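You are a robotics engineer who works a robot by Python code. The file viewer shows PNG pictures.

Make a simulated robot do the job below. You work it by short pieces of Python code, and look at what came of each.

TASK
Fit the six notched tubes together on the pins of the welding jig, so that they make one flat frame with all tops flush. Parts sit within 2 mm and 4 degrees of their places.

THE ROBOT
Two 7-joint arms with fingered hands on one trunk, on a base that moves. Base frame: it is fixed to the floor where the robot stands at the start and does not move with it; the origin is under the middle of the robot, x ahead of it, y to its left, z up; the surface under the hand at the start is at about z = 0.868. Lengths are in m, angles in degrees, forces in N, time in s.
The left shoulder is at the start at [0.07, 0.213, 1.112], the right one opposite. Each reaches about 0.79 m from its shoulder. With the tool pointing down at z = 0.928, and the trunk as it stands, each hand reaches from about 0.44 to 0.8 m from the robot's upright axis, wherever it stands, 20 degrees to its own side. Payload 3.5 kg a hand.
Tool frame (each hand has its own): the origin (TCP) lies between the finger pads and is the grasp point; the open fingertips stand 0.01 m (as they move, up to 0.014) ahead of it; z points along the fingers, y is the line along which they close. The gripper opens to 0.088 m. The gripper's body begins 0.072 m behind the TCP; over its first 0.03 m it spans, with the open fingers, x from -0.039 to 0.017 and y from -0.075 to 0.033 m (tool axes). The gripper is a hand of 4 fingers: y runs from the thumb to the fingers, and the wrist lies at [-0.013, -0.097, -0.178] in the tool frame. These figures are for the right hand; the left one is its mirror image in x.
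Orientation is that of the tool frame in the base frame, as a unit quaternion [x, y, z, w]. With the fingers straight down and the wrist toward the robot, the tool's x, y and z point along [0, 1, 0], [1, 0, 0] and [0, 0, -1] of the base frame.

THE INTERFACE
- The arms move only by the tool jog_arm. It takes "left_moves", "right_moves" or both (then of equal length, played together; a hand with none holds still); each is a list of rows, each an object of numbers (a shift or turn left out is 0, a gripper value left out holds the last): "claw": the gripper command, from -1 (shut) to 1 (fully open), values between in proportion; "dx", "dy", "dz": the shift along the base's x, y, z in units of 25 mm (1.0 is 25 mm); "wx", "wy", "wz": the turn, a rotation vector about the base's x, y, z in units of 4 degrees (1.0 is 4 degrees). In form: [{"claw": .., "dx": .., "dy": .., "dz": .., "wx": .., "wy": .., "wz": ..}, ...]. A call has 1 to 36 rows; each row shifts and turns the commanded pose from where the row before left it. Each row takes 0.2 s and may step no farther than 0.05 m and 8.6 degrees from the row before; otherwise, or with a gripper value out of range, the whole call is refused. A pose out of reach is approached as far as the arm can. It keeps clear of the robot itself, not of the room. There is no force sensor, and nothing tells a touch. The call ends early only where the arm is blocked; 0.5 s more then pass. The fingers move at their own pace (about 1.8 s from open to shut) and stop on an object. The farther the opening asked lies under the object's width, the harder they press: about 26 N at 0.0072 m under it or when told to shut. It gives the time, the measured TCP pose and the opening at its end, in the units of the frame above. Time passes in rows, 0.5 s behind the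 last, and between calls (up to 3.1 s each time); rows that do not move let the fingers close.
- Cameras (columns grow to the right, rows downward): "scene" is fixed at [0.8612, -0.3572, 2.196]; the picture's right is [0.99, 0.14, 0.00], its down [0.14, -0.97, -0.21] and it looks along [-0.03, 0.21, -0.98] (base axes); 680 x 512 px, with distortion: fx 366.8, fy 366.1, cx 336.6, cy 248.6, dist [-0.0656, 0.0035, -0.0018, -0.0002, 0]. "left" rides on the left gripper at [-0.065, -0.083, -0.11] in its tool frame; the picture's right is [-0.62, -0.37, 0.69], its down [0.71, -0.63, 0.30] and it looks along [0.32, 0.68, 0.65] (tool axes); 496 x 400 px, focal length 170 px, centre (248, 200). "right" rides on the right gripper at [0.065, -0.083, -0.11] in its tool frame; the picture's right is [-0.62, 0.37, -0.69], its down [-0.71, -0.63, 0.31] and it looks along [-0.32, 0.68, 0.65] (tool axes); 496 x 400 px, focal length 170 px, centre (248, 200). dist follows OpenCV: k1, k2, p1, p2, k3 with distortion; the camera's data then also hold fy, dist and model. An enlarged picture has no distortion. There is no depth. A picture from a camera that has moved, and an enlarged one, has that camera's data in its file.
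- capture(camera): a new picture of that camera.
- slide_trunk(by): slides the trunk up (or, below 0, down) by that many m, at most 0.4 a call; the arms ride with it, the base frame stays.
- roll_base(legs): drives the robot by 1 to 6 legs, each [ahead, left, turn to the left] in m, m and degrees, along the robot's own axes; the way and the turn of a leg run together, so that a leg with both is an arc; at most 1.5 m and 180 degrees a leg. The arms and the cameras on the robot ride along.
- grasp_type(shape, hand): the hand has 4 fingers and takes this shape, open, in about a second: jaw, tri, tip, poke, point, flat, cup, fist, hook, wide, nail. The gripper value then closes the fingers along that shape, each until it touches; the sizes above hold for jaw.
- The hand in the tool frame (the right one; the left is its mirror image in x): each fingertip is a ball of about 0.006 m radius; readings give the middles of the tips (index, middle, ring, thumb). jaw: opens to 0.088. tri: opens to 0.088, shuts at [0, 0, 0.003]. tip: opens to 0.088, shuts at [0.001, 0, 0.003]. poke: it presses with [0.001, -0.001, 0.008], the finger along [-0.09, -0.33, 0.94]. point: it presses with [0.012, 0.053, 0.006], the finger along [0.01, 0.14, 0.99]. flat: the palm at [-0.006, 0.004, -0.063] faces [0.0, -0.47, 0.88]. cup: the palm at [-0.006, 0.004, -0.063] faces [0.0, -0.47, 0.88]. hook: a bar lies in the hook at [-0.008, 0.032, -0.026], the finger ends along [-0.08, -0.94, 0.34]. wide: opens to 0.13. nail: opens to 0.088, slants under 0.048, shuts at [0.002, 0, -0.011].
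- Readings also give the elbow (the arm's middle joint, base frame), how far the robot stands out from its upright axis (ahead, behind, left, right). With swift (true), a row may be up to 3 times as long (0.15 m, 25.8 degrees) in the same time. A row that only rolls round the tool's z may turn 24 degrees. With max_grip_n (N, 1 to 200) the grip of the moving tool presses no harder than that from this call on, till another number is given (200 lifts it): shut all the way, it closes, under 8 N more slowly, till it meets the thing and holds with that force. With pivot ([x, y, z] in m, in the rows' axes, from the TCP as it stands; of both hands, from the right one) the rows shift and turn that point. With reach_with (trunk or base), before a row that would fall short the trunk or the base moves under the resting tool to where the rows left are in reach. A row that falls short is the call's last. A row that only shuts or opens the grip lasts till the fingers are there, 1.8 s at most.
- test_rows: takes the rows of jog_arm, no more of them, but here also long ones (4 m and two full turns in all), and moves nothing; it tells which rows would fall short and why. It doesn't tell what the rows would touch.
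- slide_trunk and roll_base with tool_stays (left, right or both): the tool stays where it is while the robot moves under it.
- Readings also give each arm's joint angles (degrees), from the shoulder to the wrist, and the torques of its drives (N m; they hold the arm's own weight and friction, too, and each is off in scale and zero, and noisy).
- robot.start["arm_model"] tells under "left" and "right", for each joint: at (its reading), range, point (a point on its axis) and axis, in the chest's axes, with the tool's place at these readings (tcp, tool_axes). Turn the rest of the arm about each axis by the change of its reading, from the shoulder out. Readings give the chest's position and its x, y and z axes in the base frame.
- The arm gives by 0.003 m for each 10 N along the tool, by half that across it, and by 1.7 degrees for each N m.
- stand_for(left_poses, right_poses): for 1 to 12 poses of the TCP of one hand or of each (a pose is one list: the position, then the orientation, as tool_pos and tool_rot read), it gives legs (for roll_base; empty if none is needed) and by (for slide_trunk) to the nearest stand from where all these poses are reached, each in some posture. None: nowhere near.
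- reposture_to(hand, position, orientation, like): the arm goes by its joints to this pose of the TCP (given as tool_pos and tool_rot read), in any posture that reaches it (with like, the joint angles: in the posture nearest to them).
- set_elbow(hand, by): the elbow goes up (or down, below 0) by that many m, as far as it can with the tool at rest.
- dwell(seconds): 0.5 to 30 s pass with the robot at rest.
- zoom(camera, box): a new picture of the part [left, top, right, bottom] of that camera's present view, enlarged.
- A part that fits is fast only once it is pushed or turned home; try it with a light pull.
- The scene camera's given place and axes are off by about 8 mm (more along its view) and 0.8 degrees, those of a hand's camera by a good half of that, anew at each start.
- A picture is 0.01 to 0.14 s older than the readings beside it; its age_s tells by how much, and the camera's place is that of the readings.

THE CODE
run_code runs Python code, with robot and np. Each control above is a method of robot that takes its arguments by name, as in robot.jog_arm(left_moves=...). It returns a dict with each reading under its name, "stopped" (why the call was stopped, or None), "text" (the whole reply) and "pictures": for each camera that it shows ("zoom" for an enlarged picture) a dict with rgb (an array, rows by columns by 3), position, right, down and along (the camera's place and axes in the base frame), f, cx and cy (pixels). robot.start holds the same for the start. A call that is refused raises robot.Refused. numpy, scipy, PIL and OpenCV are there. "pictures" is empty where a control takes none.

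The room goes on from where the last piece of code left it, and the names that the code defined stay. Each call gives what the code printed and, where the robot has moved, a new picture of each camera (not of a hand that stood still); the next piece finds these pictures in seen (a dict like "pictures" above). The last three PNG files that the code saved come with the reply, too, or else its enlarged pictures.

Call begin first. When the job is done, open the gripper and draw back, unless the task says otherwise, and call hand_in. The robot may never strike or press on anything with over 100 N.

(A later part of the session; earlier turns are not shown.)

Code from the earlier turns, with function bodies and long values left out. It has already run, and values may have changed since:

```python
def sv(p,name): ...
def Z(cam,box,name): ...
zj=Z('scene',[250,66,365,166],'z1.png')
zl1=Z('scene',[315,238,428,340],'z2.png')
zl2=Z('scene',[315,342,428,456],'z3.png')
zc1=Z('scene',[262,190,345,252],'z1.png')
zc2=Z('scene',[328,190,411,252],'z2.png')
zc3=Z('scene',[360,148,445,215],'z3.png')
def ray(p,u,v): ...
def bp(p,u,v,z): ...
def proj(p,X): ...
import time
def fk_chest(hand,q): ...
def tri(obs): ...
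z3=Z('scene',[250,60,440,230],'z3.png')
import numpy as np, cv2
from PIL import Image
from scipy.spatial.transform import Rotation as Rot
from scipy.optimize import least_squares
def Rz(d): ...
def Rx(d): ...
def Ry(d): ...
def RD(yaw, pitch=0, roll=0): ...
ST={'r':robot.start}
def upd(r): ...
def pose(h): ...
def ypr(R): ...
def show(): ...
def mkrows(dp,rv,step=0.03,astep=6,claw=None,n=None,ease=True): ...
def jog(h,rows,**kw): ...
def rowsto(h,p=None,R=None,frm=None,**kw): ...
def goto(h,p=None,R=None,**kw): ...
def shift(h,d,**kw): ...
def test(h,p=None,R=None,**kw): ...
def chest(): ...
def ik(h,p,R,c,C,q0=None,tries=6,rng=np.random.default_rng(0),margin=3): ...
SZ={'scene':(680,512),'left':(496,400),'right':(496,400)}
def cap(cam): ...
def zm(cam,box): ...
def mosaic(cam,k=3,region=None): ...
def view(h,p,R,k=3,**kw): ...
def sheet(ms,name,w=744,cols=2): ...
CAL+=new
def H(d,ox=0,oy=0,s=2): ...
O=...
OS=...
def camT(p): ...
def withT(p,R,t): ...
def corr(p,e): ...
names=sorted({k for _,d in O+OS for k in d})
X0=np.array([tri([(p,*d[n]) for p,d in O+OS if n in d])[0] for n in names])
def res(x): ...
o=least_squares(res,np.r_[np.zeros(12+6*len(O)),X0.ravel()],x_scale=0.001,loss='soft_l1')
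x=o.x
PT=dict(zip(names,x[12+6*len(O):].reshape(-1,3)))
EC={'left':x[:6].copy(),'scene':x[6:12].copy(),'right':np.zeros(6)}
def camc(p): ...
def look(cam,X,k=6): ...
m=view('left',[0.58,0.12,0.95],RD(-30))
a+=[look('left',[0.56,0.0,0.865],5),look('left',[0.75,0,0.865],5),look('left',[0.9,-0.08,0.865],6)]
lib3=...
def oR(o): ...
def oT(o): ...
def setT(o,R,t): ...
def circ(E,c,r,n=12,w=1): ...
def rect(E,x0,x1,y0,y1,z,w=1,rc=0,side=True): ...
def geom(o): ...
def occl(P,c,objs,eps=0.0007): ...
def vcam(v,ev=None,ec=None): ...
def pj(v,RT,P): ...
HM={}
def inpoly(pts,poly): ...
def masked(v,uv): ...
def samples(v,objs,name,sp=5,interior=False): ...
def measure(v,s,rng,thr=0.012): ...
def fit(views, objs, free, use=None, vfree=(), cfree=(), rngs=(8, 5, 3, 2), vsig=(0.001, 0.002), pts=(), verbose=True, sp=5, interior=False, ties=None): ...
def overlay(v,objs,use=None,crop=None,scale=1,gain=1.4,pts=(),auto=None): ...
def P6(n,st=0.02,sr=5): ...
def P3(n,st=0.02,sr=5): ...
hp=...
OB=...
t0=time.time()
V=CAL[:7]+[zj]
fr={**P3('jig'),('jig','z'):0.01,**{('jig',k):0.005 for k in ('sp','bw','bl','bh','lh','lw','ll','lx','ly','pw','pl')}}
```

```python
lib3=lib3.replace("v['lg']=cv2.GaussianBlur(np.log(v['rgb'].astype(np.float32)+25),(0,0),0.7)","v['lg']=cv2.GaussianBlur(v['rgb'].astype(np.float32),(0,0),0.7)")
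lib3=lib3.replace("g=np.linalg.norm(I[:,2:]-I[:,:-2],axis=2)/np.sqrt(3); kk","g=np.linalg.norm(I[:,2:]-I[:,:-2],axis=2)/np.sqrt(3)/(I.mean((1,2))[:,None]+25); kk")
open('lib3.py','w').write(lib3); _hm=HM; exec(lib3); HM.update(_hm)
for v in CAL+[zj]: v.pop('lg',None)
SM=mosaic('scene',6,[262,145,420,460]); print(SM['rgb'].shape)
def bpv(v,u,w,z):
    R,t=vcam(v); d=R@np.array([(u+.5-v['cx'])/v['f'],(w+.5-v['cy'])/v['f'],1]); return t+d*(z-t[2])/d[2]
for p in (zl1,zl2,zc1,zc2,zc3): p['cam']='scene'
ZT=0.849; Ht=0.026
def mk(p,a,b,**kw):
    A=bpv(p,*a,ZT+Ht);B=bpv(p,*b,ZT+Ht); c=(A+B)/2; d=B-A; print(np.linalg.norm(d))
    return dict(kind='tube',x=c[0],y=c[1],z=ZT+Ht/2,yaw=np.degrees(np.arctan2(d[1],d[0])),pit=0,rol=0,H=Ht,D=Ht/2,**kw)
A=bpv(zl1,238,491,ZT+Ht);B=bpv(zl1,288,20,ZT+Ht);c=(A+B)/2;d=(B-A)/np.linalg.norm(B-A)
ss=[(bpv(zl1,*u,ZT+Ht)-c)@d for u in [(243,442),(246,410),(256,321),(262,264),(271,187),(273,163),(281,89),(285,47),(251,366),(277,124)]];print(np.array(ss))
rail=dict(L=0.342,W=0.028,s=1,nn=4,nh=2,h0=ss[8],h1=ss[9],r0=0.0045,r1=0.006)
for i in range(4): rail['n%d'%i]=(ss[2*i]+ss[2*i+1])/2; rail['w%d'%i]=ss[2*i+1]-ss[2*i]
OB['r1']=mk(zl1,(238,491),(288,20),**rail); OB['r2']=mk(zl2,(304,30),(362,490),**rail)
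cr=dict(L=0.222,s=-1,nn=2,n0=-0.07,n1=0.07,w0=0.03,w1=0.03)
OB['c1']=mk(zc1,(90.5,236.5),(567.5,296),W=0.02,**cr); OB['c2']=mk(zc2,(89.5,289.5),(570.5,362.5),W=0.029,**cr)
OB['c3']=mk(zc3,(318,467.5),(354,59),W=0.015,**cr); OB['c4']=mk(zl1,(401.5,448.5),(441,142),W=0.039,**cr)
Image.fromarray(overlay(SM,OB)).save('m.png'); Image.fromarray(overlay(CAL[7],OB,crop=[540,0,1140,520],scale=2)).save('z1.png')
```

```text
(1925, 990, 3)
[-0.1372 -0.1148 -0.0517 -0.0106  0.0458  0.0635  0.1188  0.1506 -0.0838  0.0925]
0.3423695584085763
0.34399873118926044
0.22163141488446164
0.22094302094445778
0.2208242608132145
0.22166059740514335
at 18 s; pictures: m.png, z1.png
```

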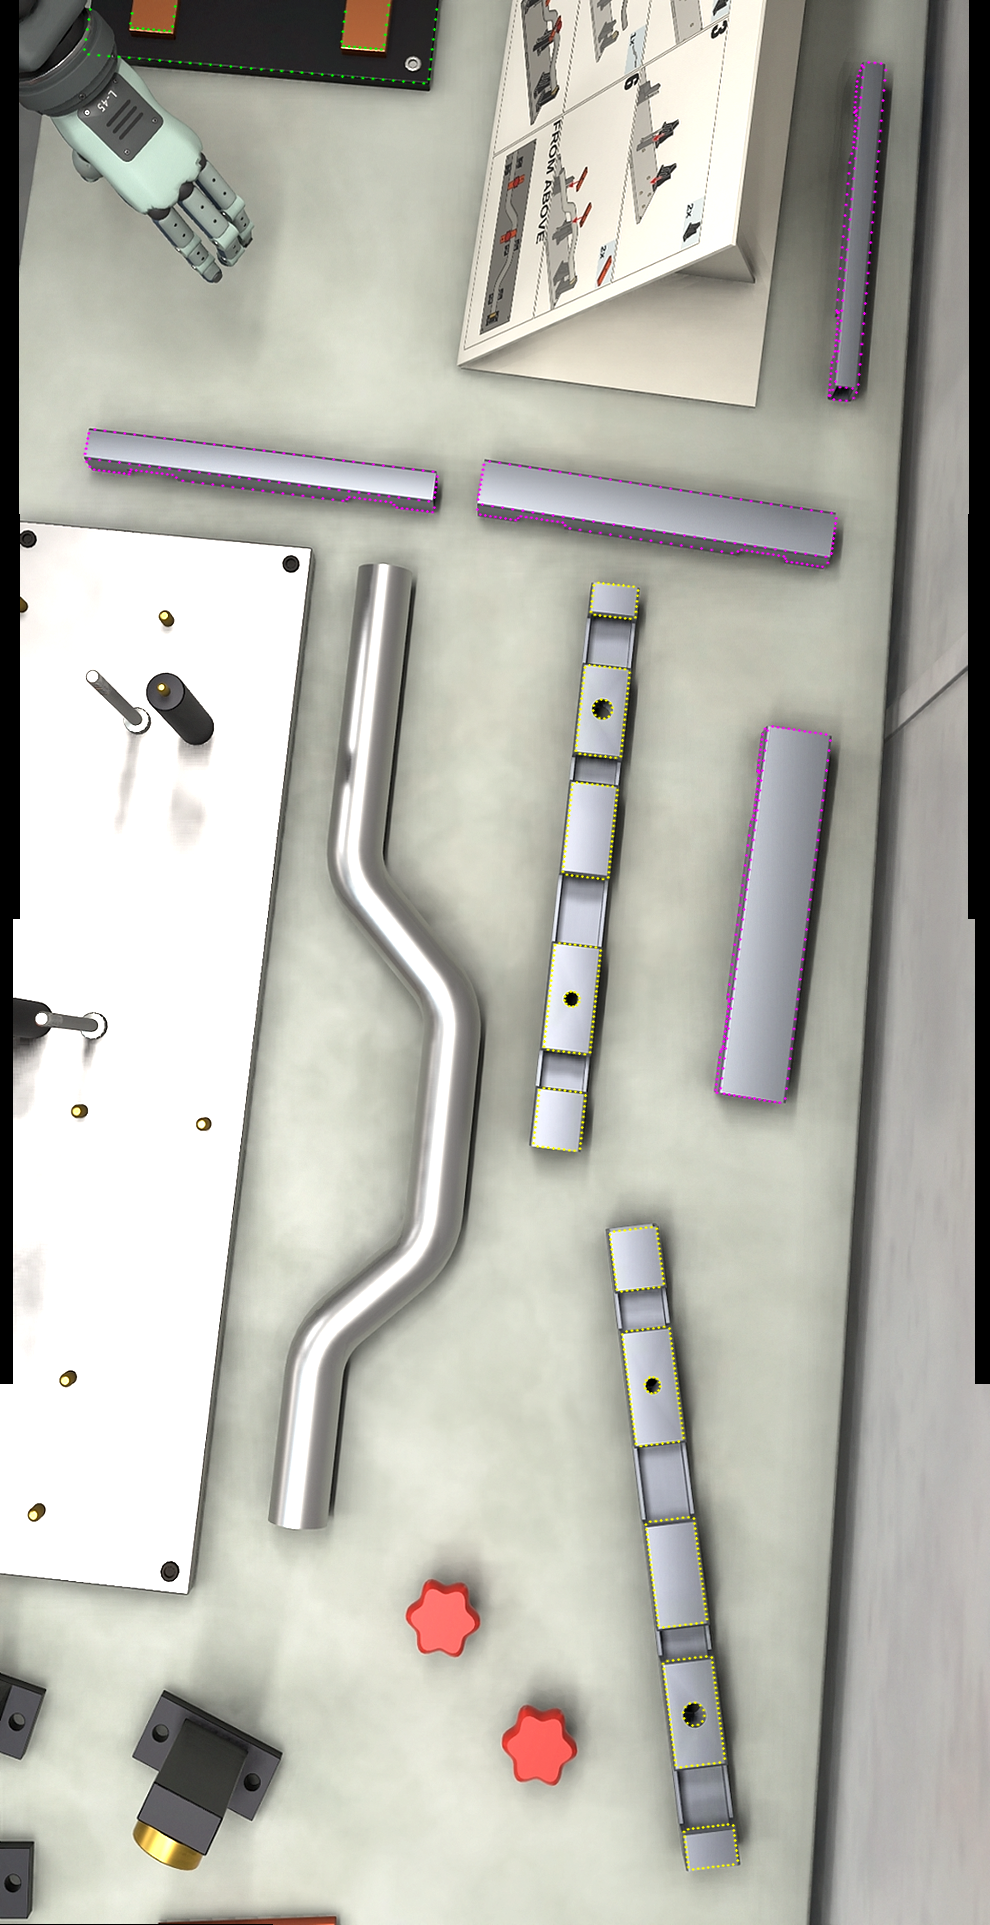

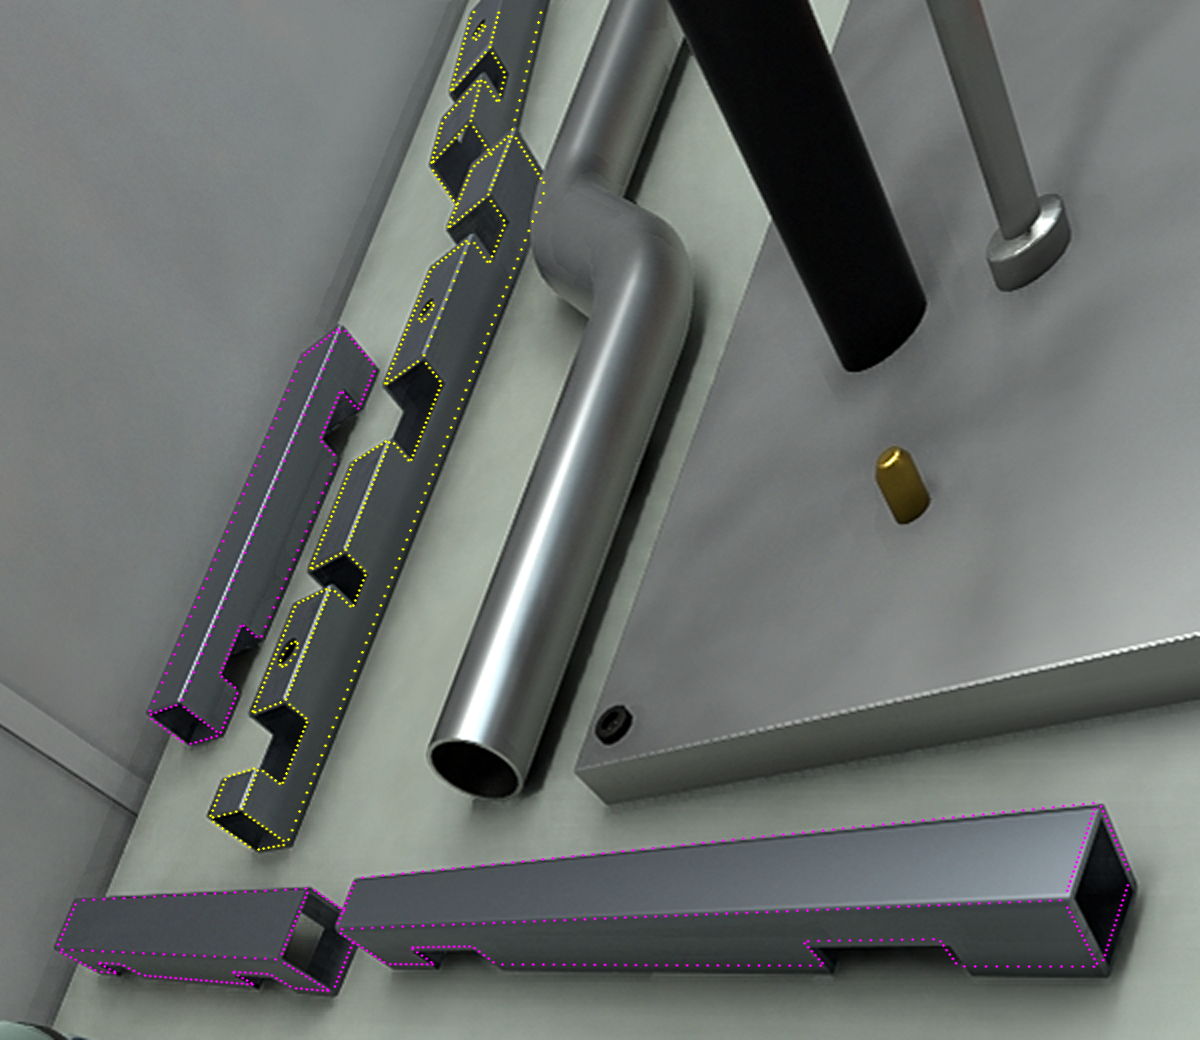

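```python
TUB=['r1','r2','c1','c2','c3','c4']
for n in TUB: OB[n]['H']=0.028; OB[n]['D']=0.014; OB[n]['z']=0.862
rk=['L','W','h0','h1','r0','r1']+['n%d'%i for i in range(4)]+['w%d'%i for i in range(4)]
def ties(O):
    for n in TUB:
        for k in ('z','H','D'): O[n][k]=O['r1'][k]
    for k in rk: O['r2'][k]=O['r1'][k]
    for n in ('c1','c2','c3','c4'):
        for k in ('L','n1','w1'): O[n][k]=O['c1'][k]
        O[n]['n0']=-O['c1']['n1']; O[n]['w0']=O['c1']['w1']
fr={**P3('jig'),('jig','z'):0.01,**{('jig',k):0.005 for k in ('bw','bl','bh','lh','lw','ll','pw','pl')}}
OB['jig'].update(sp=0.14,lx=0,ly=0)
for n in TUB: fr.update(P3(n))
fr.update({('r1',k):0.005 for k in rk+['z','H','D']}); fr.update({('c1',k):0.005 for k in ('L','n1','w1')}); fr.update({(n,'W'):0.005 for n in TUB[2:]})
V=CAL[:8]+[zj,SM]
for i,v in enumerate(CAL[:6]): v['use']=['jig']
CAL[6]['use']=['jig','c1','c2','r1','c4']; CAL[7]['use']=['jig','c1','c2','r1','c4']; zj['use']=['jig']; SM['use']=TUB
t0=time.time()
M=fit(V,OB,fr,vfree=range(8),cfree=['left','scene'],rngs=(4,3,2,2),sp=6,ties=ties)
print(time.time()-t0,EC); print(np.array([v['ev'] for v in CAL]))
Image.fromarray(overlay(CAL[7],OB,crop=[540,0,1140,520],scale=2)).save('z1.png')
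```

```text
v0:jig n395 0.10 v1:jig n226 0.14 v2:jig n188 0.11 v3:jig n115 0.12 v4:jig n339 0.06 v5:jig n255 0.13 v6:jig n265 0.09 v6:c1 n129 0.12 v6:c2 n57 0.13 v6:r1 n144 0.44 v6:c4 n68 0.11 v7:jig n48 0.25 v7:c1 n119 0.13 v7:c2 n70 0.11 v7:r1 n153 0.29 v7:c4 n74 0.13 v8:jig n167 0.26 v9:r1 n145 0.11 v9:r2 n161 0.08 v9:c1 n83 0.28 v9:c2 n88 0.12 v9:c3 n85 0.13 v9:c4 n98 0.13
jig.x=603.6+-0.7; jig.y=453.8+-0.6; jig.yaw=2.19+-0.08; jig.z=872.5+-2.8; jig.bw=28.2+-0.1; jig.bl=348.4+-0.2; jig.bh=11.4+-0.1; jig.lh=10.9+-0.1; jig.lw=28.3+-0.1; jig.ll=70.3+-0.1; jig.pw=229.9+-0.1; jig.pl=379.9+-0.2; r1.x=892.1+-1.1; r1.y=-224.6+-1.0; r1.yaw=91.13+-0.09; r2.x=988.9+-1.6; r2.y=-598.6+-1.3; r2.yaw=-75.52+-0.09; c1.x=659.0+-0.8; c1.y=-7.5+-0.7; c1.yaw=0.35+-0.09; c2.x=907.7+-0.9; c2.y=-2.6+-0.9; c2.yaw=-1.32+-0.10; c3.x=1013.6+-0.9; c3.y=201.8+-1.0; c3.yaw=91.18+-0.11; c4.x=1008.5+-1.2; c4.y=-239.7+-1.1; c4.yaw=88.95+-0.10; r1.L=340.6+-0.5; r1.W=27.6+-0.2; r1.h0=-83.2+-0.2; r1.h1=92.1+-0.2; r1.r0=4.2+-0.1; r1.r1=6.2+-0.1; r1.n0=-125.3+-0.2; r1.n1=-30.9+-0.2; r1.n2=55.0+-0.2; r1.n3=134.2+-0.2; r1.w0=23.8+-0.2; r1.w1=42.1+-0.2; r1.w2=18.8+-0.2; r1.w3=31.9+-0.2; r1.z=863.9+-2.8; r1.H=30.0+-0.1; r1.D=14.9+-0.1; c1.L=220.4+-0.3; c1.n1=70.1+-0.1; c1.w1=30.8+-0.2; c1.W=19.8+-0.1; c2.W=29.9+-0.1; c3.W=14.8+-0.2; c4.W=39.8+-0.2
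35.67034316062927 {'left': array([-0.0005, -0.    ,  0.0019,  0.0076,  0.001 , -0.006 ]), 'scene': array([-0.0005,  0.0033,  0.0006, -0.0042, -0.0151,  0.0091]), 'right': array([0., 0., 0., 0., 0., 0.])}
[[-0.0002 -0.0004  0.0007 -0.0001 -0.0005 -0.0003]
 [-0.0004 -0.0002 -0.     -0.0001 -0.0008  0.0002]
 [-0.0004  0.     -0.0002  0.0003 -0.0003  0.0008]
 [-0.0002 -0.0002 -0.0004  0.0005 -0.0005  0.0003]
 [ 0.0006  0.0008 -0.0002 -0.001   0.001   0.0002]
 [ 0.0003  0.0001 -0.0002  0.      0.0003 -0.0004]
 [ 0.0007  0.0005  0.      0.0005  0.0002  0.0004]
 [-0.0002 -0.0006  0.0004 -0.      0.0006 -0.0012]]
at 18 s; pictures: z1.png
```

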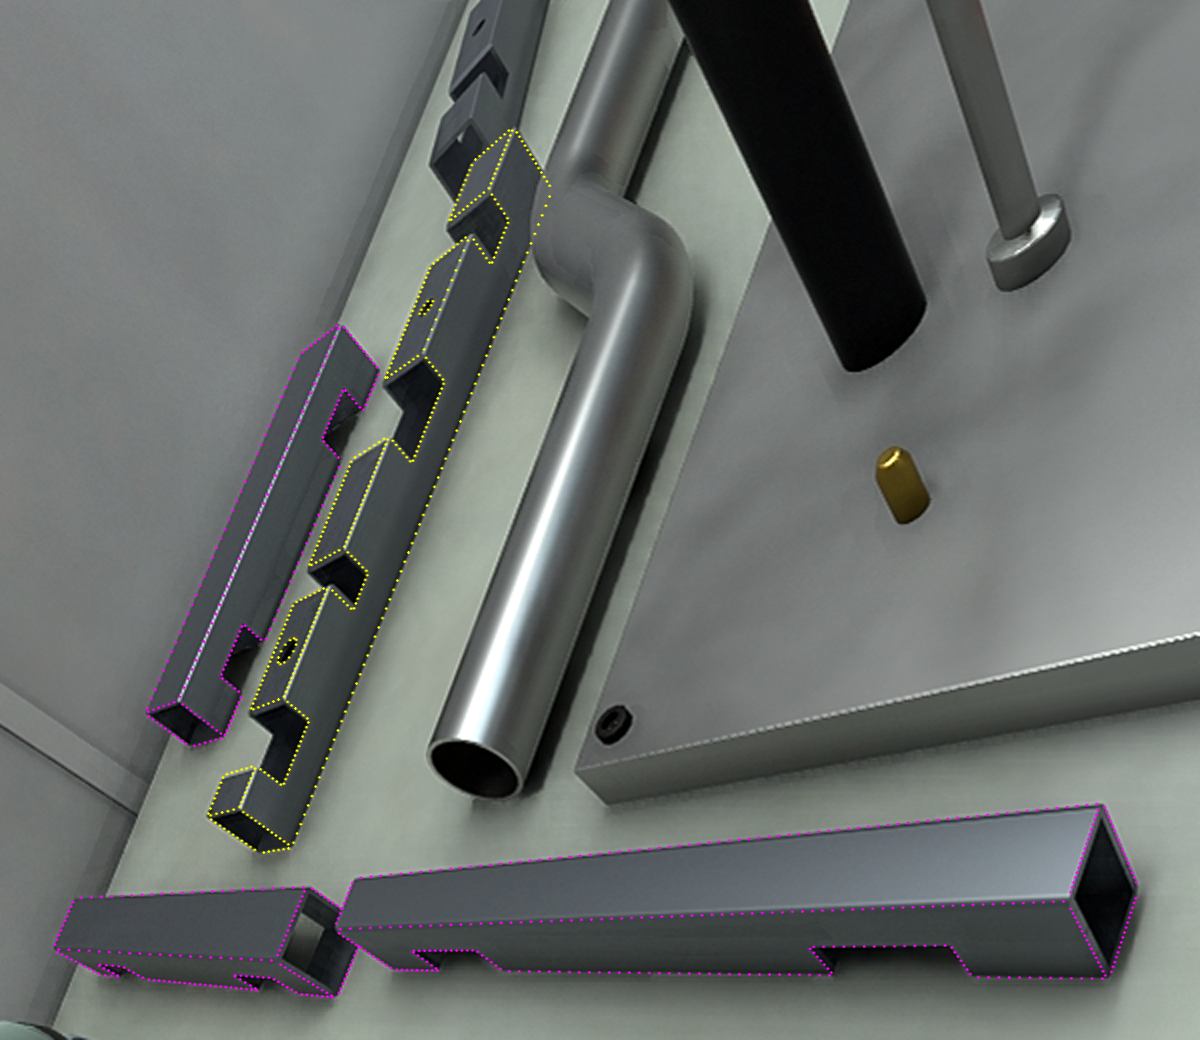

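```python
import pickle
for u,w in [(925,5),(885,740),(850,1300),(809,1920)]: print('back edge',bpv(SM,u,w,0.849))
print('stand base',bpv(SM,755,406,0.85),bpv(SM,457,366,0.85))
print('bent',[bpv(SM,u,w,0.865)[:2] for u,w in [(410,570),(385,860),(440,950),(480,1020),(460,1260),(330,1530)]])
print('post bases',[bpv(SM,u,w,0.868)[:2] for u,w in [(197,728),(137,720),(93,1025)]])
for b,t in [((197,728),(163,688)),((137,720),(92,677)),((93,1025),(41,1018))]:
    B=bpv(SM,*b,0.868); zs=np.linspace(0.9,1.15,251); e=[np.linalg.norm(bpv(SM,*t,z)[:2]-B[:2]) for z in zs]; print(B,zs[np.argmin(e)])
m=view('left',[0.40,0.30,1.05],RD(-35)); CAL.append(m)
Image.fromarray(overlay(m,OB,use=['jig','c1'],gain=1.6)).save('m.png'); show()
```

```text
back edge [1.0444 0.3726 0.849 ]
back edge [ 1.0672 -0.1231  0.849 ]
back edge [ 1.08   -0.4576  0.849 ]
back edge [ 1.0915 -0.7912  0.849 ]
stand base [0.9634 0.0805 0.85  ] [0.7706 0.0818 0.85  ]
bent [array([ 0.7611, -0.0592]), array([ 0.772 , -0.2404]), array([ 0.8127, -0.2895]), array([ 0.8423, -0.3272]), array([ 0.8496, -0.4659]), array([ 0.7966, -0.6236])]
post bases [array([ 0.6458, -0.1762]), array([ 0.6083, -0.1763]), array([ 0.6133, -0.3621])]
[ 0.6458 -0.1762  0.868 ] 1.007
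[ 0.6083 -0.1763  0.868 ] 1.016
[ 0.6133 -0.3621  0.868 ] 1.018
[0.3999 0.3008 1.0508] [-34.82  -0.36   0.2 ]
left [0.3999 0.3008 1.0508] ypr [-34.82  -0.36   0.2 ] w 0.0873 q [162.  -4. -54. 124. -63. -24. -45.] elb [0.18 0.21 1.38]
right [ 0.5609 -0.4567  1.0625] ypr [0.   0.08 0.08] w 0.0878 q [144.  13. -46.  77. -45. -26.  -4.] elb [ 0.25 -0.3   1.33]
base [0.002, 0.0005, -0.2] chest [0.0019, -0.0007, 1.1122] trunk [-0.675, 0.165] t 20.2 stopped None
at 20 s; pictures: scene, left, m.png
```

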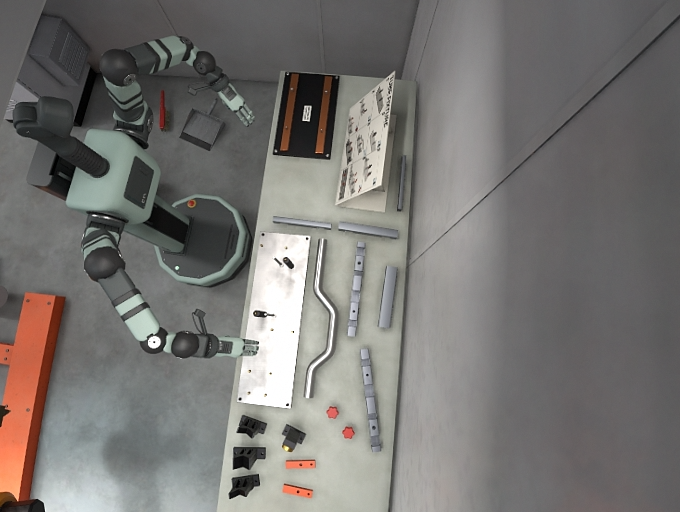

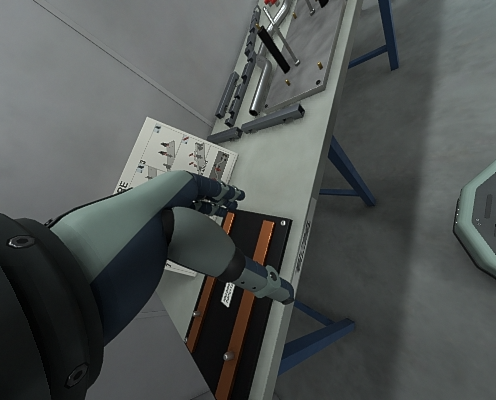

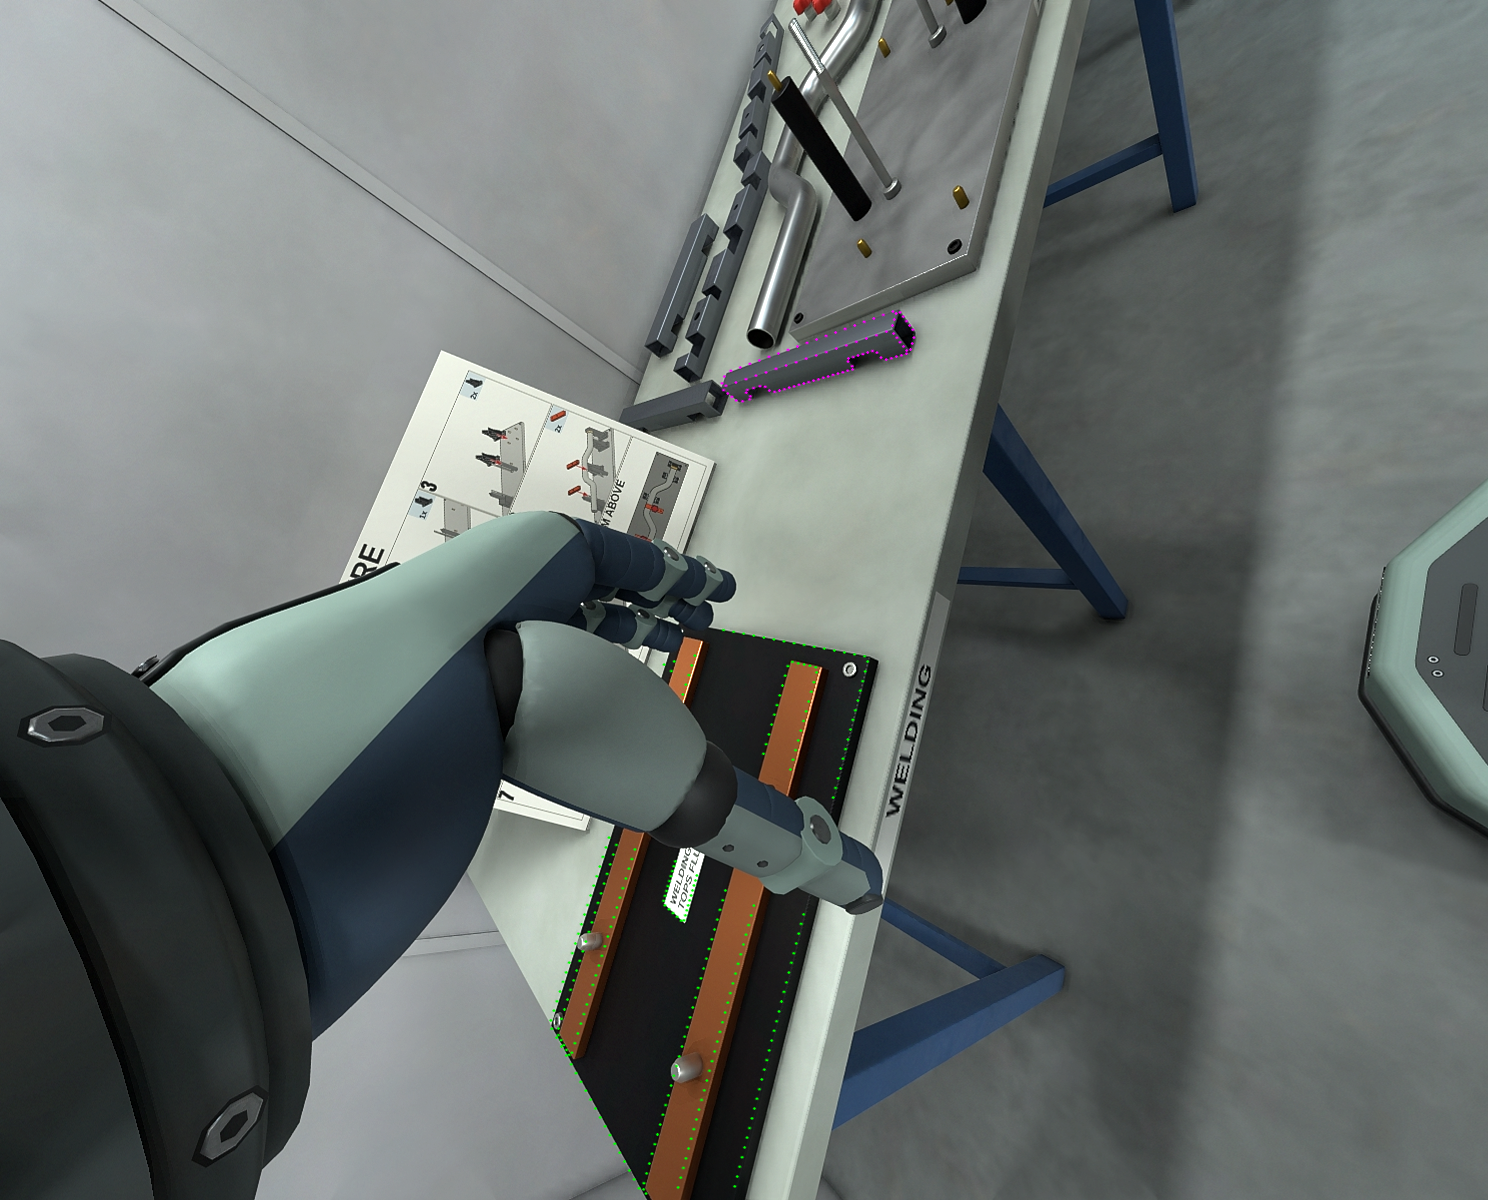

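```python
for u,w in [(1196,205),(1175,210),(1127,612),(1103,618),(1064,965),(1063,990)]: print('leg',bpv(m,u,w,0))
for u,w in [(1070,10),(975,470),(800,1190)]: print('front edge',bpv(m,u,w,0.849))
print('base front',bpv(m,1360,690,0.1))
def PQ(p,R): return [float(a) for a in p]+[float(a) for a in Rot.from_matrix(R).as_quat()]
def sf(**kw):
    r=robot.stand_for(**{k+'_poses':[PQ(*a) for a in v] for k,v in kw.items()}); print(r['text']); return r
sf(left=[([0.892,-0.225,0.866],RD(1)),([0.892,-0.225,1.05],RD(1))])
sf(right=[([0.989,-0.6,0.866],RD(14.5)),([0.989,-0.6,1.05],RD(14.5))])
sf(left=[([0.892,-0.225,0.866],RD(1)),([0.892,-0.225,1.05],RD(1))],right=[([0.989,-0.6,0.866],RD(14.5)),([0.989,-0.6,1.05],RD(14.5))])
sf(right=[([1.008,-0.24,0.866],RD(-1)),([1.008,-0.24,1.05],RD(-1))])
sf(left=[([0.674,0.456,0.89],RD(2)),([0.534,0.451,0.89],RD(2))])
```

```text
leg [ 0.5875 -0.9912  0.    ]
leg [ 0.625  -0.9986  0.    ]
leg [ 0.549  -0.0383  0.    ]
leg [ 0.585  -0.0209  0.    ]
leg [0.5275 0.6051 0.    ]
leg [0.5214 0.6427 0.    ]
front edge [ 0.4902 -0.3054  0.849 ]
front edge [0.4638 0.1169 0.849 ]
front edge [0.4511 0.5561 0.849 ]
base front [0.2566 0.0648 0.1   ]
legs: [[0.3, -0.3, 0.0]]
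by: 0.0
legs: [[0.375, -0.375, 0.0]]
by: 0.0
legs: [[0.375, -0.375, 0.0]]
by: 0.0
legs: [[0.3, -0.225, 0.0], [0.0, 0.0, 30.0]]
by: 0.0
legs: [[0.075, 0.075, 0.0]]
by: 0.0
at 20 s; pictures: scene
```

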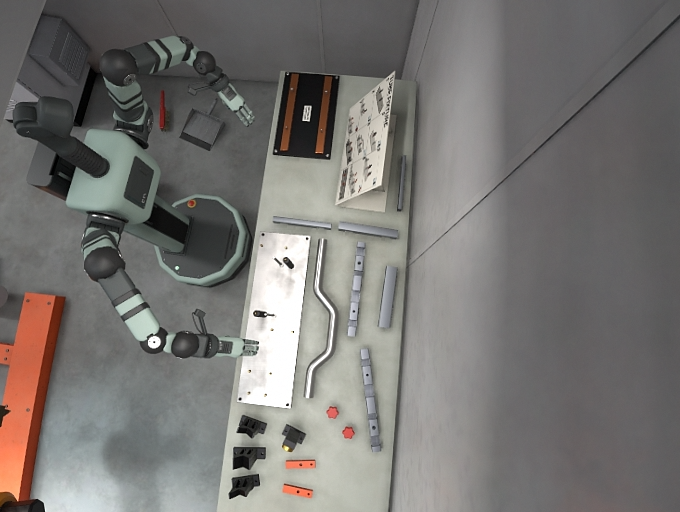

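```python
lib4=r'''
def both(pl,Rl,pr,Rr,step=0.03,astep=6):
    n=1
    for h,p,R in (('left',pl,Rl),('right',pr,Rr)):
        p0,Q=pose(h); n=max(n,int(np.ceil(np.linalg.norm(np.array(p)-p0)/step)),int(np.ceil(np.degrees(Rot.from_matrix(R@Q.T).magnitude())/astep)))
    L=rowsto('left',pl,Rl,n=n); Rr_=rowsto('right',pr,Rr,n=n)
    t=robot.test_rows(left_moves=L,right_moves=Rr_)['text']
    if 'fall short' in t: print(t); return None
    r=upd(robot.jog_arm(left_moves=L,right_moves=Rr_))
    if r.get('stopped'): print('STOPPED',r['stopped'])
    return r
def drive(x,y,hd=0,**kw):
    bx,by,bh=ST['r']['robot x, y, heading']; d=Rz(-bh)@np.array([x-bx,y-by,0]); legs=[[float(d[0]),float(d[1]),0.0]]
    if np.hypot(d[0],d[1])<0.003: legs=[]
    if abs(hd-bh)>1.5: legs.append([0.0,0.0,float(hd-bh)])
    r=upd(robot.roll_base(legs=legs,**kw)); print('base',r['robot x, y, heading'],r.get('stopped')); return r
def go(h,p=None,R=None,**kw):
    t=test(h,p,R,**kw)
    if 'fall short' in t: raise RuntimeError(t)
    r=goto(h,p,R,**kw)
    if r.get('stopped'): raise RuntimeError(r['stopped'])
    return r
def path(h,wps,do=True,**kw):
    frm=pose(h); rows=[]
    for p,R in wps:
        p=frm[0] if p is None else np.array(p,float); R=frm[1] if R is None else R
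        rows+=rowsto(h,p,R,frm=frm,**kw); frm=(p,R)
    t=robot.test_rows(**{h+'_moves':rows[:36]})['text']
    if not do: print(len(rows),t); return
    if 'fall short' in t: raise RuntimeError(t)
    r=jog(h,rows)
    if r.get('stopped'): raise RuntimeError(r['stopped'])
    return r
def claw(h,w=None,**kw):
    c=-1.0 if w is None else float(np.clip(2*w/0.088-1,-1,1))
    r=jog(h,[dict(claw=c)],**kw); print(h,'width',r[h+'_gripper_width'],r[h+'_fingertips']); return r
'''
open('lib4.py','w').write(lib4); exec(lib4)
both([0.48,0.25,1.12],RD(0),[0.55,-0.27,1.12],RD(0)); show()
if pose('left')[0][2]>1.11 and pose('right')[0][2]>1.11:
    drive(0.30,-0.42); show(); print(ST['r']['stands out'])
```

```text
left [0.4808 0.2508 1.1212] ypr [ 0.16  0.24 -0.08] w 0.0873 q [168. -20. -36. 113. -42. -23.   6.] elb [0.15 0.13 1.38]
right [ 0.5486 -0.2676  1.1199] ypr [0.   0.08 0.08] w 0.0878 q [157. -14. -36.  96. -42. -25.  11.] elb [ 0.21 -0.16  1.37]
base [0.002, 0.0005, -0.2] chest [0.0019, -0.0004, 1.1123] trunk [-0.675, 0.165] t 23.2 stopped None
base [0.2978, -0.4269, -0.1] None
left [ 0.7798 -0.1801  1.1218] ypr [0.16 0.32 0.16] w 0.0873 q [169. -20. -36. 113. -42. -23.   6.] elb [ 0.45 -0.3   1.39]
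right [ 0.8462 -0.6988  1.1185] ypr [-0.16  0.16 -0.  ] w 0.0878 q [157. -14. -36.  96. -42. -25.  11.] elb [ 0.5  -0.59  1.37]
base [0.2978, -0.4269, -0.1] chest [0.3023, -0.4306, 1.1137] trunk [-0.675, 0.165] t 26.1 stopped None
[0.613, 0.265, 0.309, 0.336]
at 26 s; pictures: scene, right, left
```

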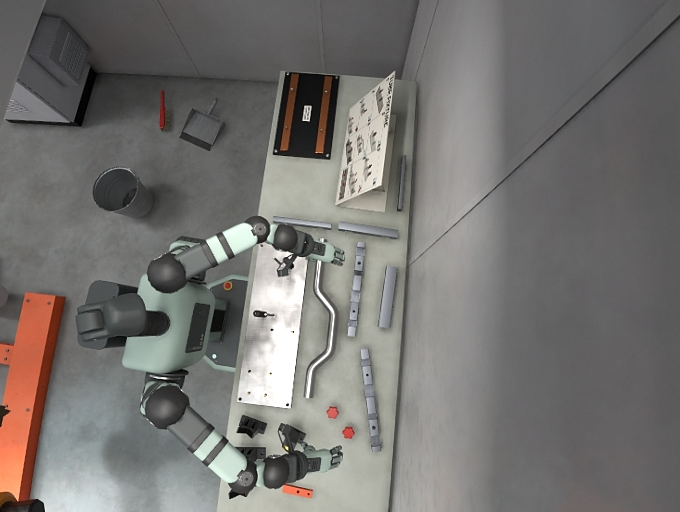

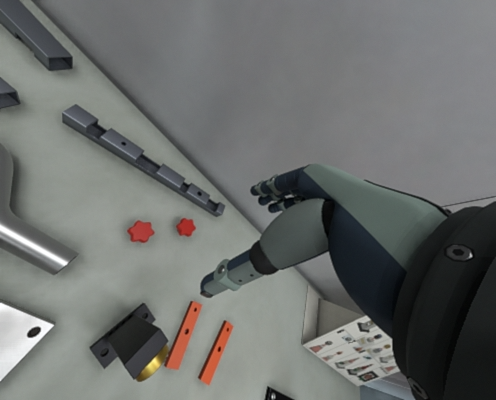

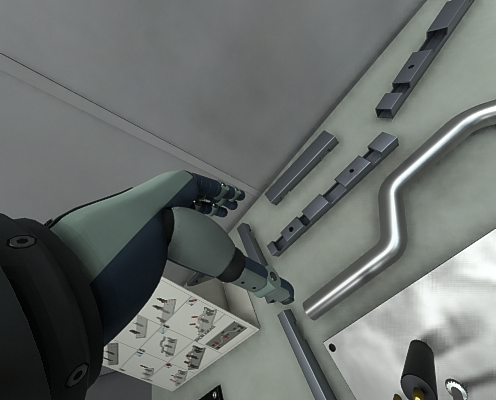

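```python
pickle.dump(dict(OB=OB,EC=EC),open('state0.pkl','wb'))
RV=[mosaic('left',3),mosaic('right',3)]
both([0.885,-0.20,1.06],RD(1),[0.94,-0.66,1.06],RD(14.5))
both([0.885,-0.17,0.96],RD(1),[0.975,-0.66,0.96],RD(14.5)); show()
RV+=[mosaic('left',4,[200,0,496,330]),mosaic('right',4,[0,0,300,330])]
sheet([overlay(v,OB,use=TUB) for v in RV[2:]],'m.png',w=900)
```

```text
left [ 0.8858 -0.1693  0.9575] ypr [ 0.97 -0.    0.16] w 0.0873 q [139. -10. -25.  99. -26.  -4.   7.] elb [ 0.58 -0.25  1.32]
right [ 0.9748 -0.6608  0.9596] ypr [14.63 -0.02  0.16] w 0.0878 q [124.  -3. -26.  66. -37. -17.   5.] elb [ 0.63 -0.64  1.26]
base [0.2953, -0.4249, 0.2] chest [0.3027, -0.4266, 1.1122] trunk [-0.675, 0.165] t 30.1 stopped None
at 30 s; pictures: scene, right, left, m.png
```

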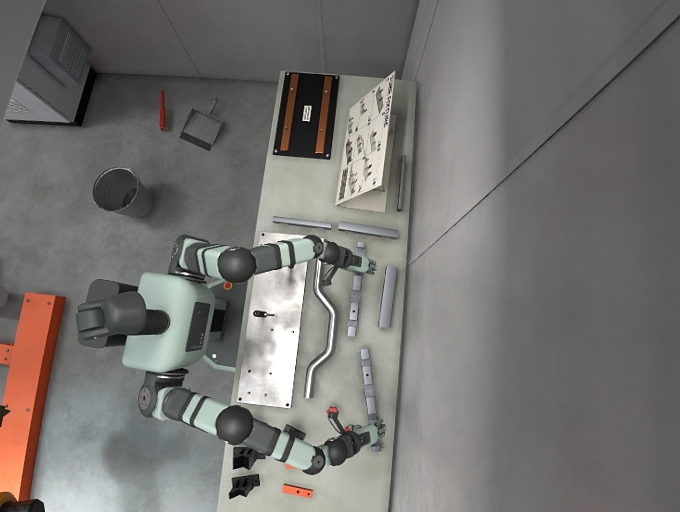

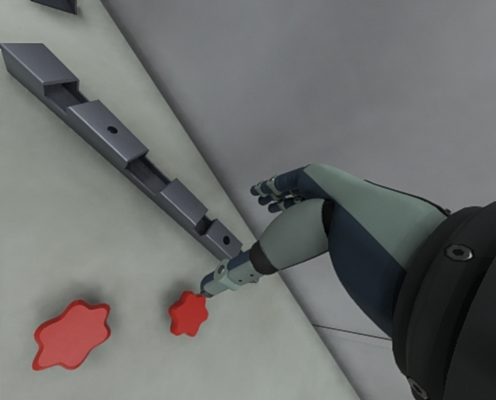

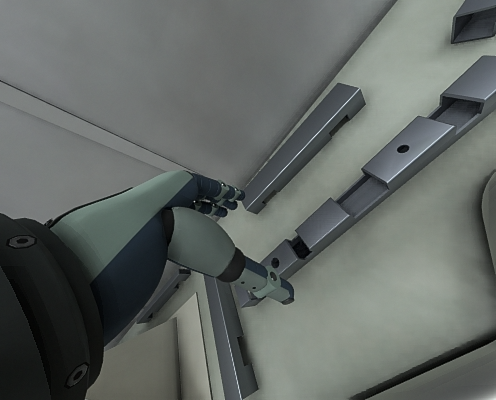

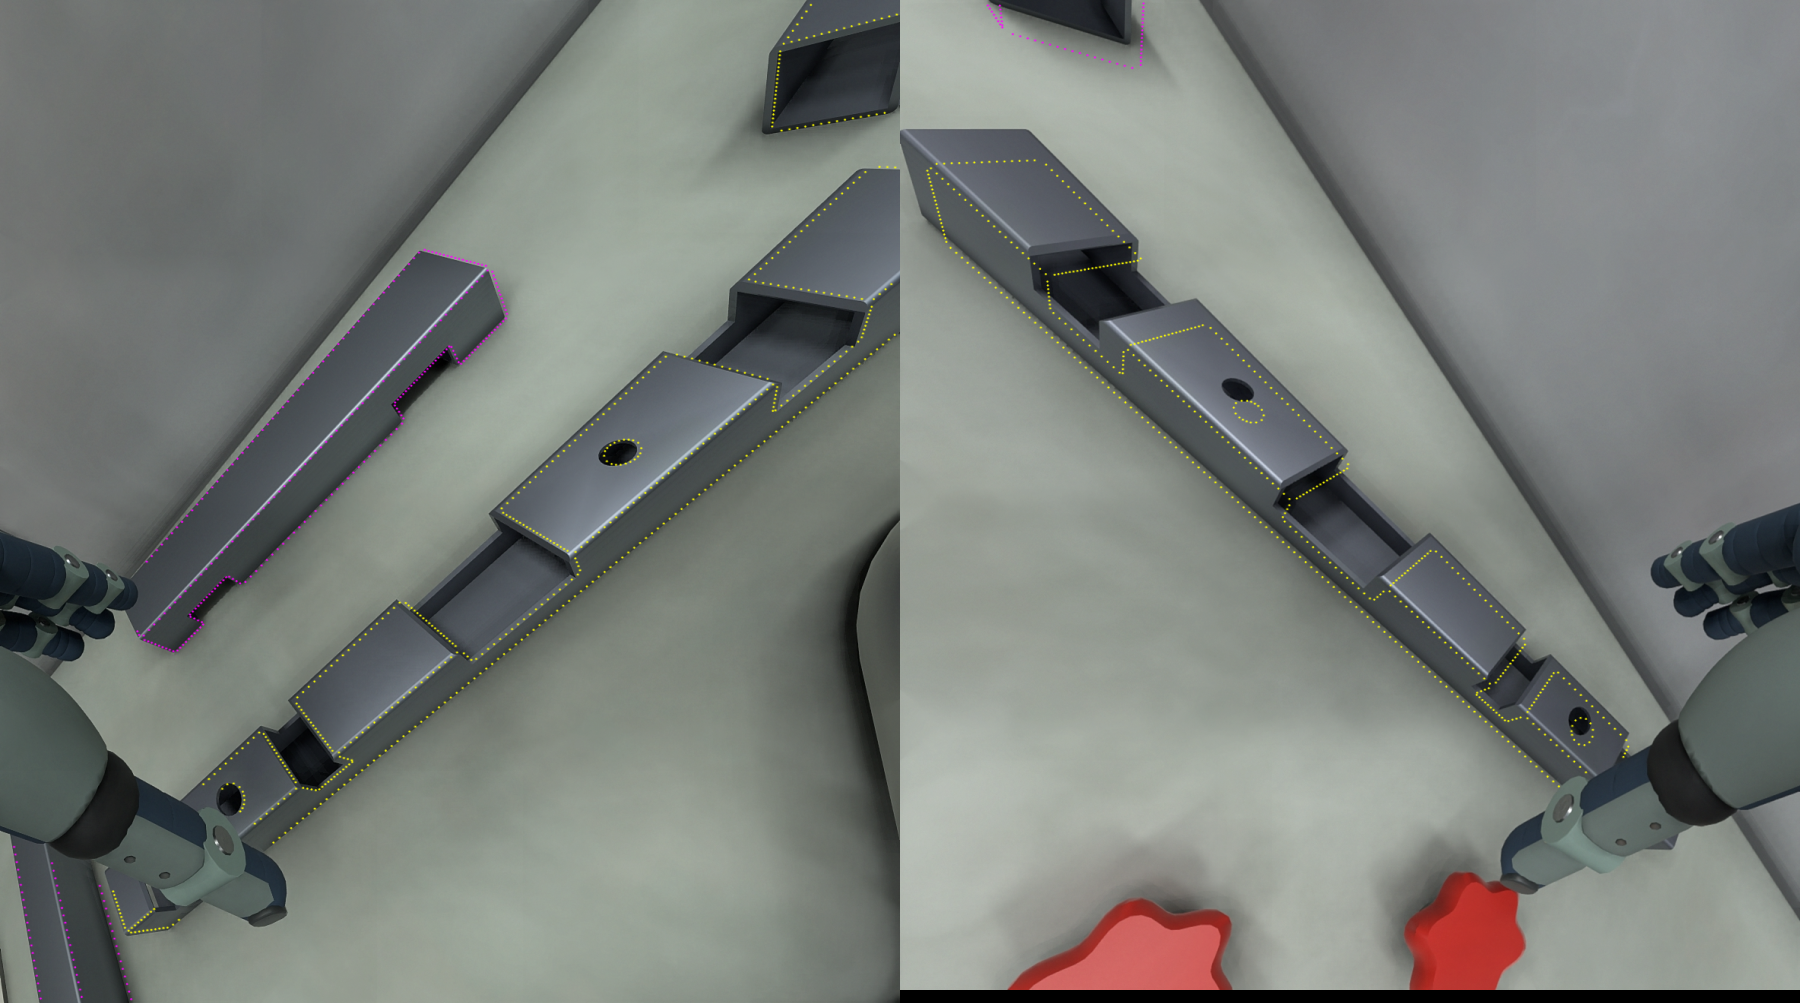

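```python
sL=RV[2]['rgb'].shape[1]/900; sR=RV[3]['rgb'].shape[1]/900
def top(k,dy=0,sg=0,wk=None): 
    return lambda o:(o[k]+(sg*o[wk]/2 if wk else 0),dy*o['W']/2,o['H']/2)
rp=lambda u,v:((u-900)*sR,v*sR)
pts=[(1,'r2',top('h0'),rp(1237,390)),(1,'r2',top('h1'),rp(1580,721)),
     (1,'r2',top('n0',1,1,'w0'),rp(1197,299)),(1,'r2',top('n0',-1,1,'w0'),rp(1101,320)),(1,'r2',lambda o:(-o['L']/2,o['W']/2,o['H']/2),rp(1029,129)),
     (1,'r2',top('n2',1,1,'w2'),rp(1551,655)),(1,'r2',top('n1',1,1,'w1'),rp(1430,534)),
     (0,'r2',top('h0'),(123.5*3,143.5*3)),(0,'r2',top('h1'),(202*3,194*3))]
OB['r1']['W']=OB['r2']['W']=0.03
VR=[RV[1],RV[3]]
fit(VR,OB,{},use=['r2','c4','r1'],vfree=[0,1],cfree=['right'],rngs=(0,),pts=pts,verbose=False); print(EC['right'],[v['ev'] for v in VR])
fit(VR,OB,{},use=['r2','c4','r1'],vfree=[0,1],cfree=['right'],rngs=(8,5,3)); print(EC['right'],[v['ev'] for v in VR])
fit([RV[0],RV[2]],OB,{},use=['r2','c4','r1'],vfree=[0,1],rngs=(10,6,3)); print([v['ev'] for v in (RV[0],RV[2])])
for v in RV: v['use']=['r1','r2','c4']
RV[0]['use']=['r1','r2','c4','c1']
V=RV+[SM,CAL[7],CAL[6],CAL[0],CAL[4],zj]
fr={**P3('jig'),('jig','z'):0.003}
for n in TUB: fr.update(P3(n))
fr.update({('r1',k):0.005 for k in rk+['z','H','D']}); fr.update({('c1',k):0.005 for k in ('L','n1','w1')}); fr.update({(n,'W'):0.005 for n in TUB[2:]})
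fit(V,OB,fr,vfree=[0,1,2,3,5,6,7,8],cfree=['left','scene','right'],rngs=(3,2,2),sp=7,ties=ties); print(EC); print(np.array([v['ev'] for v in RV]))
sheet([overlay(v,OB,use=TUB) for v in RV[2:]],'m.png',w=900)
```

```text
[ 0.0007  0.0052  0.005  -0.0011 -0.0021 -0.001 ] [array([-0.0005,  0.0001,  0.0004, -0.0004, -0.0005,  0.0002]), array([ 0.0005, -0.    , -0.0003,  0.0004,  0.0005, -0.0003])]
v0:r2 n263 0.29 v0:c4 n104 0.28 v0:r1 n38 0.10 v1:r2 n402 0.48 v1:c4 n28 0.29

[ 0.0016  0.0056  0.004  -0.0014 -0.0018 -0.0012] [array([ 0.0004,  0.0001, -0.0003, -0.0005,  0.0011,  0.0001]), array([-0.0004, -0.0001,  0.0003,  0.0005, -0.0011, -0.0002])]
v0:r2 n209 0.27 v0:c4 n89 0.10 v0:r1 n250 0.20 v1:r2 n60 0.12 v1:c4 n204 0.25 v1:r1 n397 0.48

[array([ 0.    , -0.0009, -0.    ,  0.0028,  0.0008,  0.001 ]), array([ 0.001 ,  0.0001, -0.0004,  0.0013,  0.0002, -0.0004])]
v0:r1 n182 0.09 v0:r2 n146 0.10 v0:c4 n71 0.10 v0:c1 n53 0.08 v1:r1 n28 0.06 v1:r2 n186 0.18 v1:c4 n66 0.23 v2:r1 n319 0.05 v2:r2 n58 0.22 v2:c4 n146 0.13 v3:r2 n331 0.14 v3:c4 n19 0.11 v4:r1 n131 0.11 v4:r2 n138 0.11 v4:c1 n81 0.20 v4:c2 n88 0.11 v4:c3 n82 0.09 v4:c4 n84 0.12 v5:jig n42 0.26 v5:c1 n112 0.12 v5:c2 n58 0.10 v5:r1 n144 0.20 v5:c4 n61 0.09 v6:jig n240 0.08 v6:c1 n109 0.16 v6:c2 n53 0.07 v6:r1 n131 0.18 v6:c4 n57 0.06 v7:jig n358 0.10 v8:jig n289 0.06 v9:jig n142 0.28
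jig.x=603.8+-0.9; jig.y=453.9+-0.8; jig.yaw=2.17+-0.05; jig.z=873.8+-1.9; r1.x=891.9+-0.9; r1.y=-224.0+-0.9; r1.yaw=91.13+-0.05; r2.x=988.5+-1.1; r2.y=-597.2+-1.1; r2.yaw=-75.54+-0.05; c1.x=658.8+-0.9; c1.y=-7.0+-0.8; c1.yaw=0.33+-0.06; c2.x=907.3+-0.9; c2.y=-2.2+-0.9; c2.yaw=-1.34+-0.08; c3.x=1013.1+-0.8; c3.y=201.9+-0.9; c3.yaw=91.16+-0.08; c4.x=1007.8+-0.9; c4.y=-239.1+-0.9; c4.yaw=88.95+-0.06; r1.L=340.2+-0.3; r1.W=29.8+-0.0; r1.h0=-83.1+-0.1; r1.h1=92.0+-0.1; r1.r0=4.3+-0.1; r1.r1=6.2+-0.1; r1.n0=-125.1+-0.1; r1.n1=-30.8+-0.1; r1.n2=55.0+-0.1; r1.n3=134.2+-0.2; r1.w0=23.8+-0.1; r1.w1=42.3+-0.1; r1.w2=18.8+-0.1; r1.w3=31.7+-0.2; r1.z=865.3+-1.9; r1.H=29.7+-0.1; r1.D=15.0+-0.1; c1.L=220.1+-0.2; c1.n1=70.0+-0.1; c1.w1=30.7+-0.2; c1.W=19.9+-0.1; c2.W=30.0+-0.1; c3.W=14.9+-0.2; c4.W=39.9+-0.1
{'left': array([-0.0012, -0.0003,  0.0014,  0.0082,  0.0015, -0.0058]), 'scene': array([-0.0007,  0.0032,  0.0011, -0.0036, -0.0151,  0.0095]), 'right': array([ 0.0013,  0.0044,  0.003 , -0.0007, -0.0012, -0.001 ])}
[[-0.0001 -0.0008  0.0003  0.0017 -0.      0.0011]
 [ 0.0003  0.0002 -0.0001 -0.0006  0.0008 -0.0002]
 [ 0.0004  0.0004 -0.0002  0.0004  0.0006 -0.0002]
 [-0.0002 -0.0001  0.0002  0.0006 -0.0008  0.0002]]
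at 30 s; pictures: m.png
```

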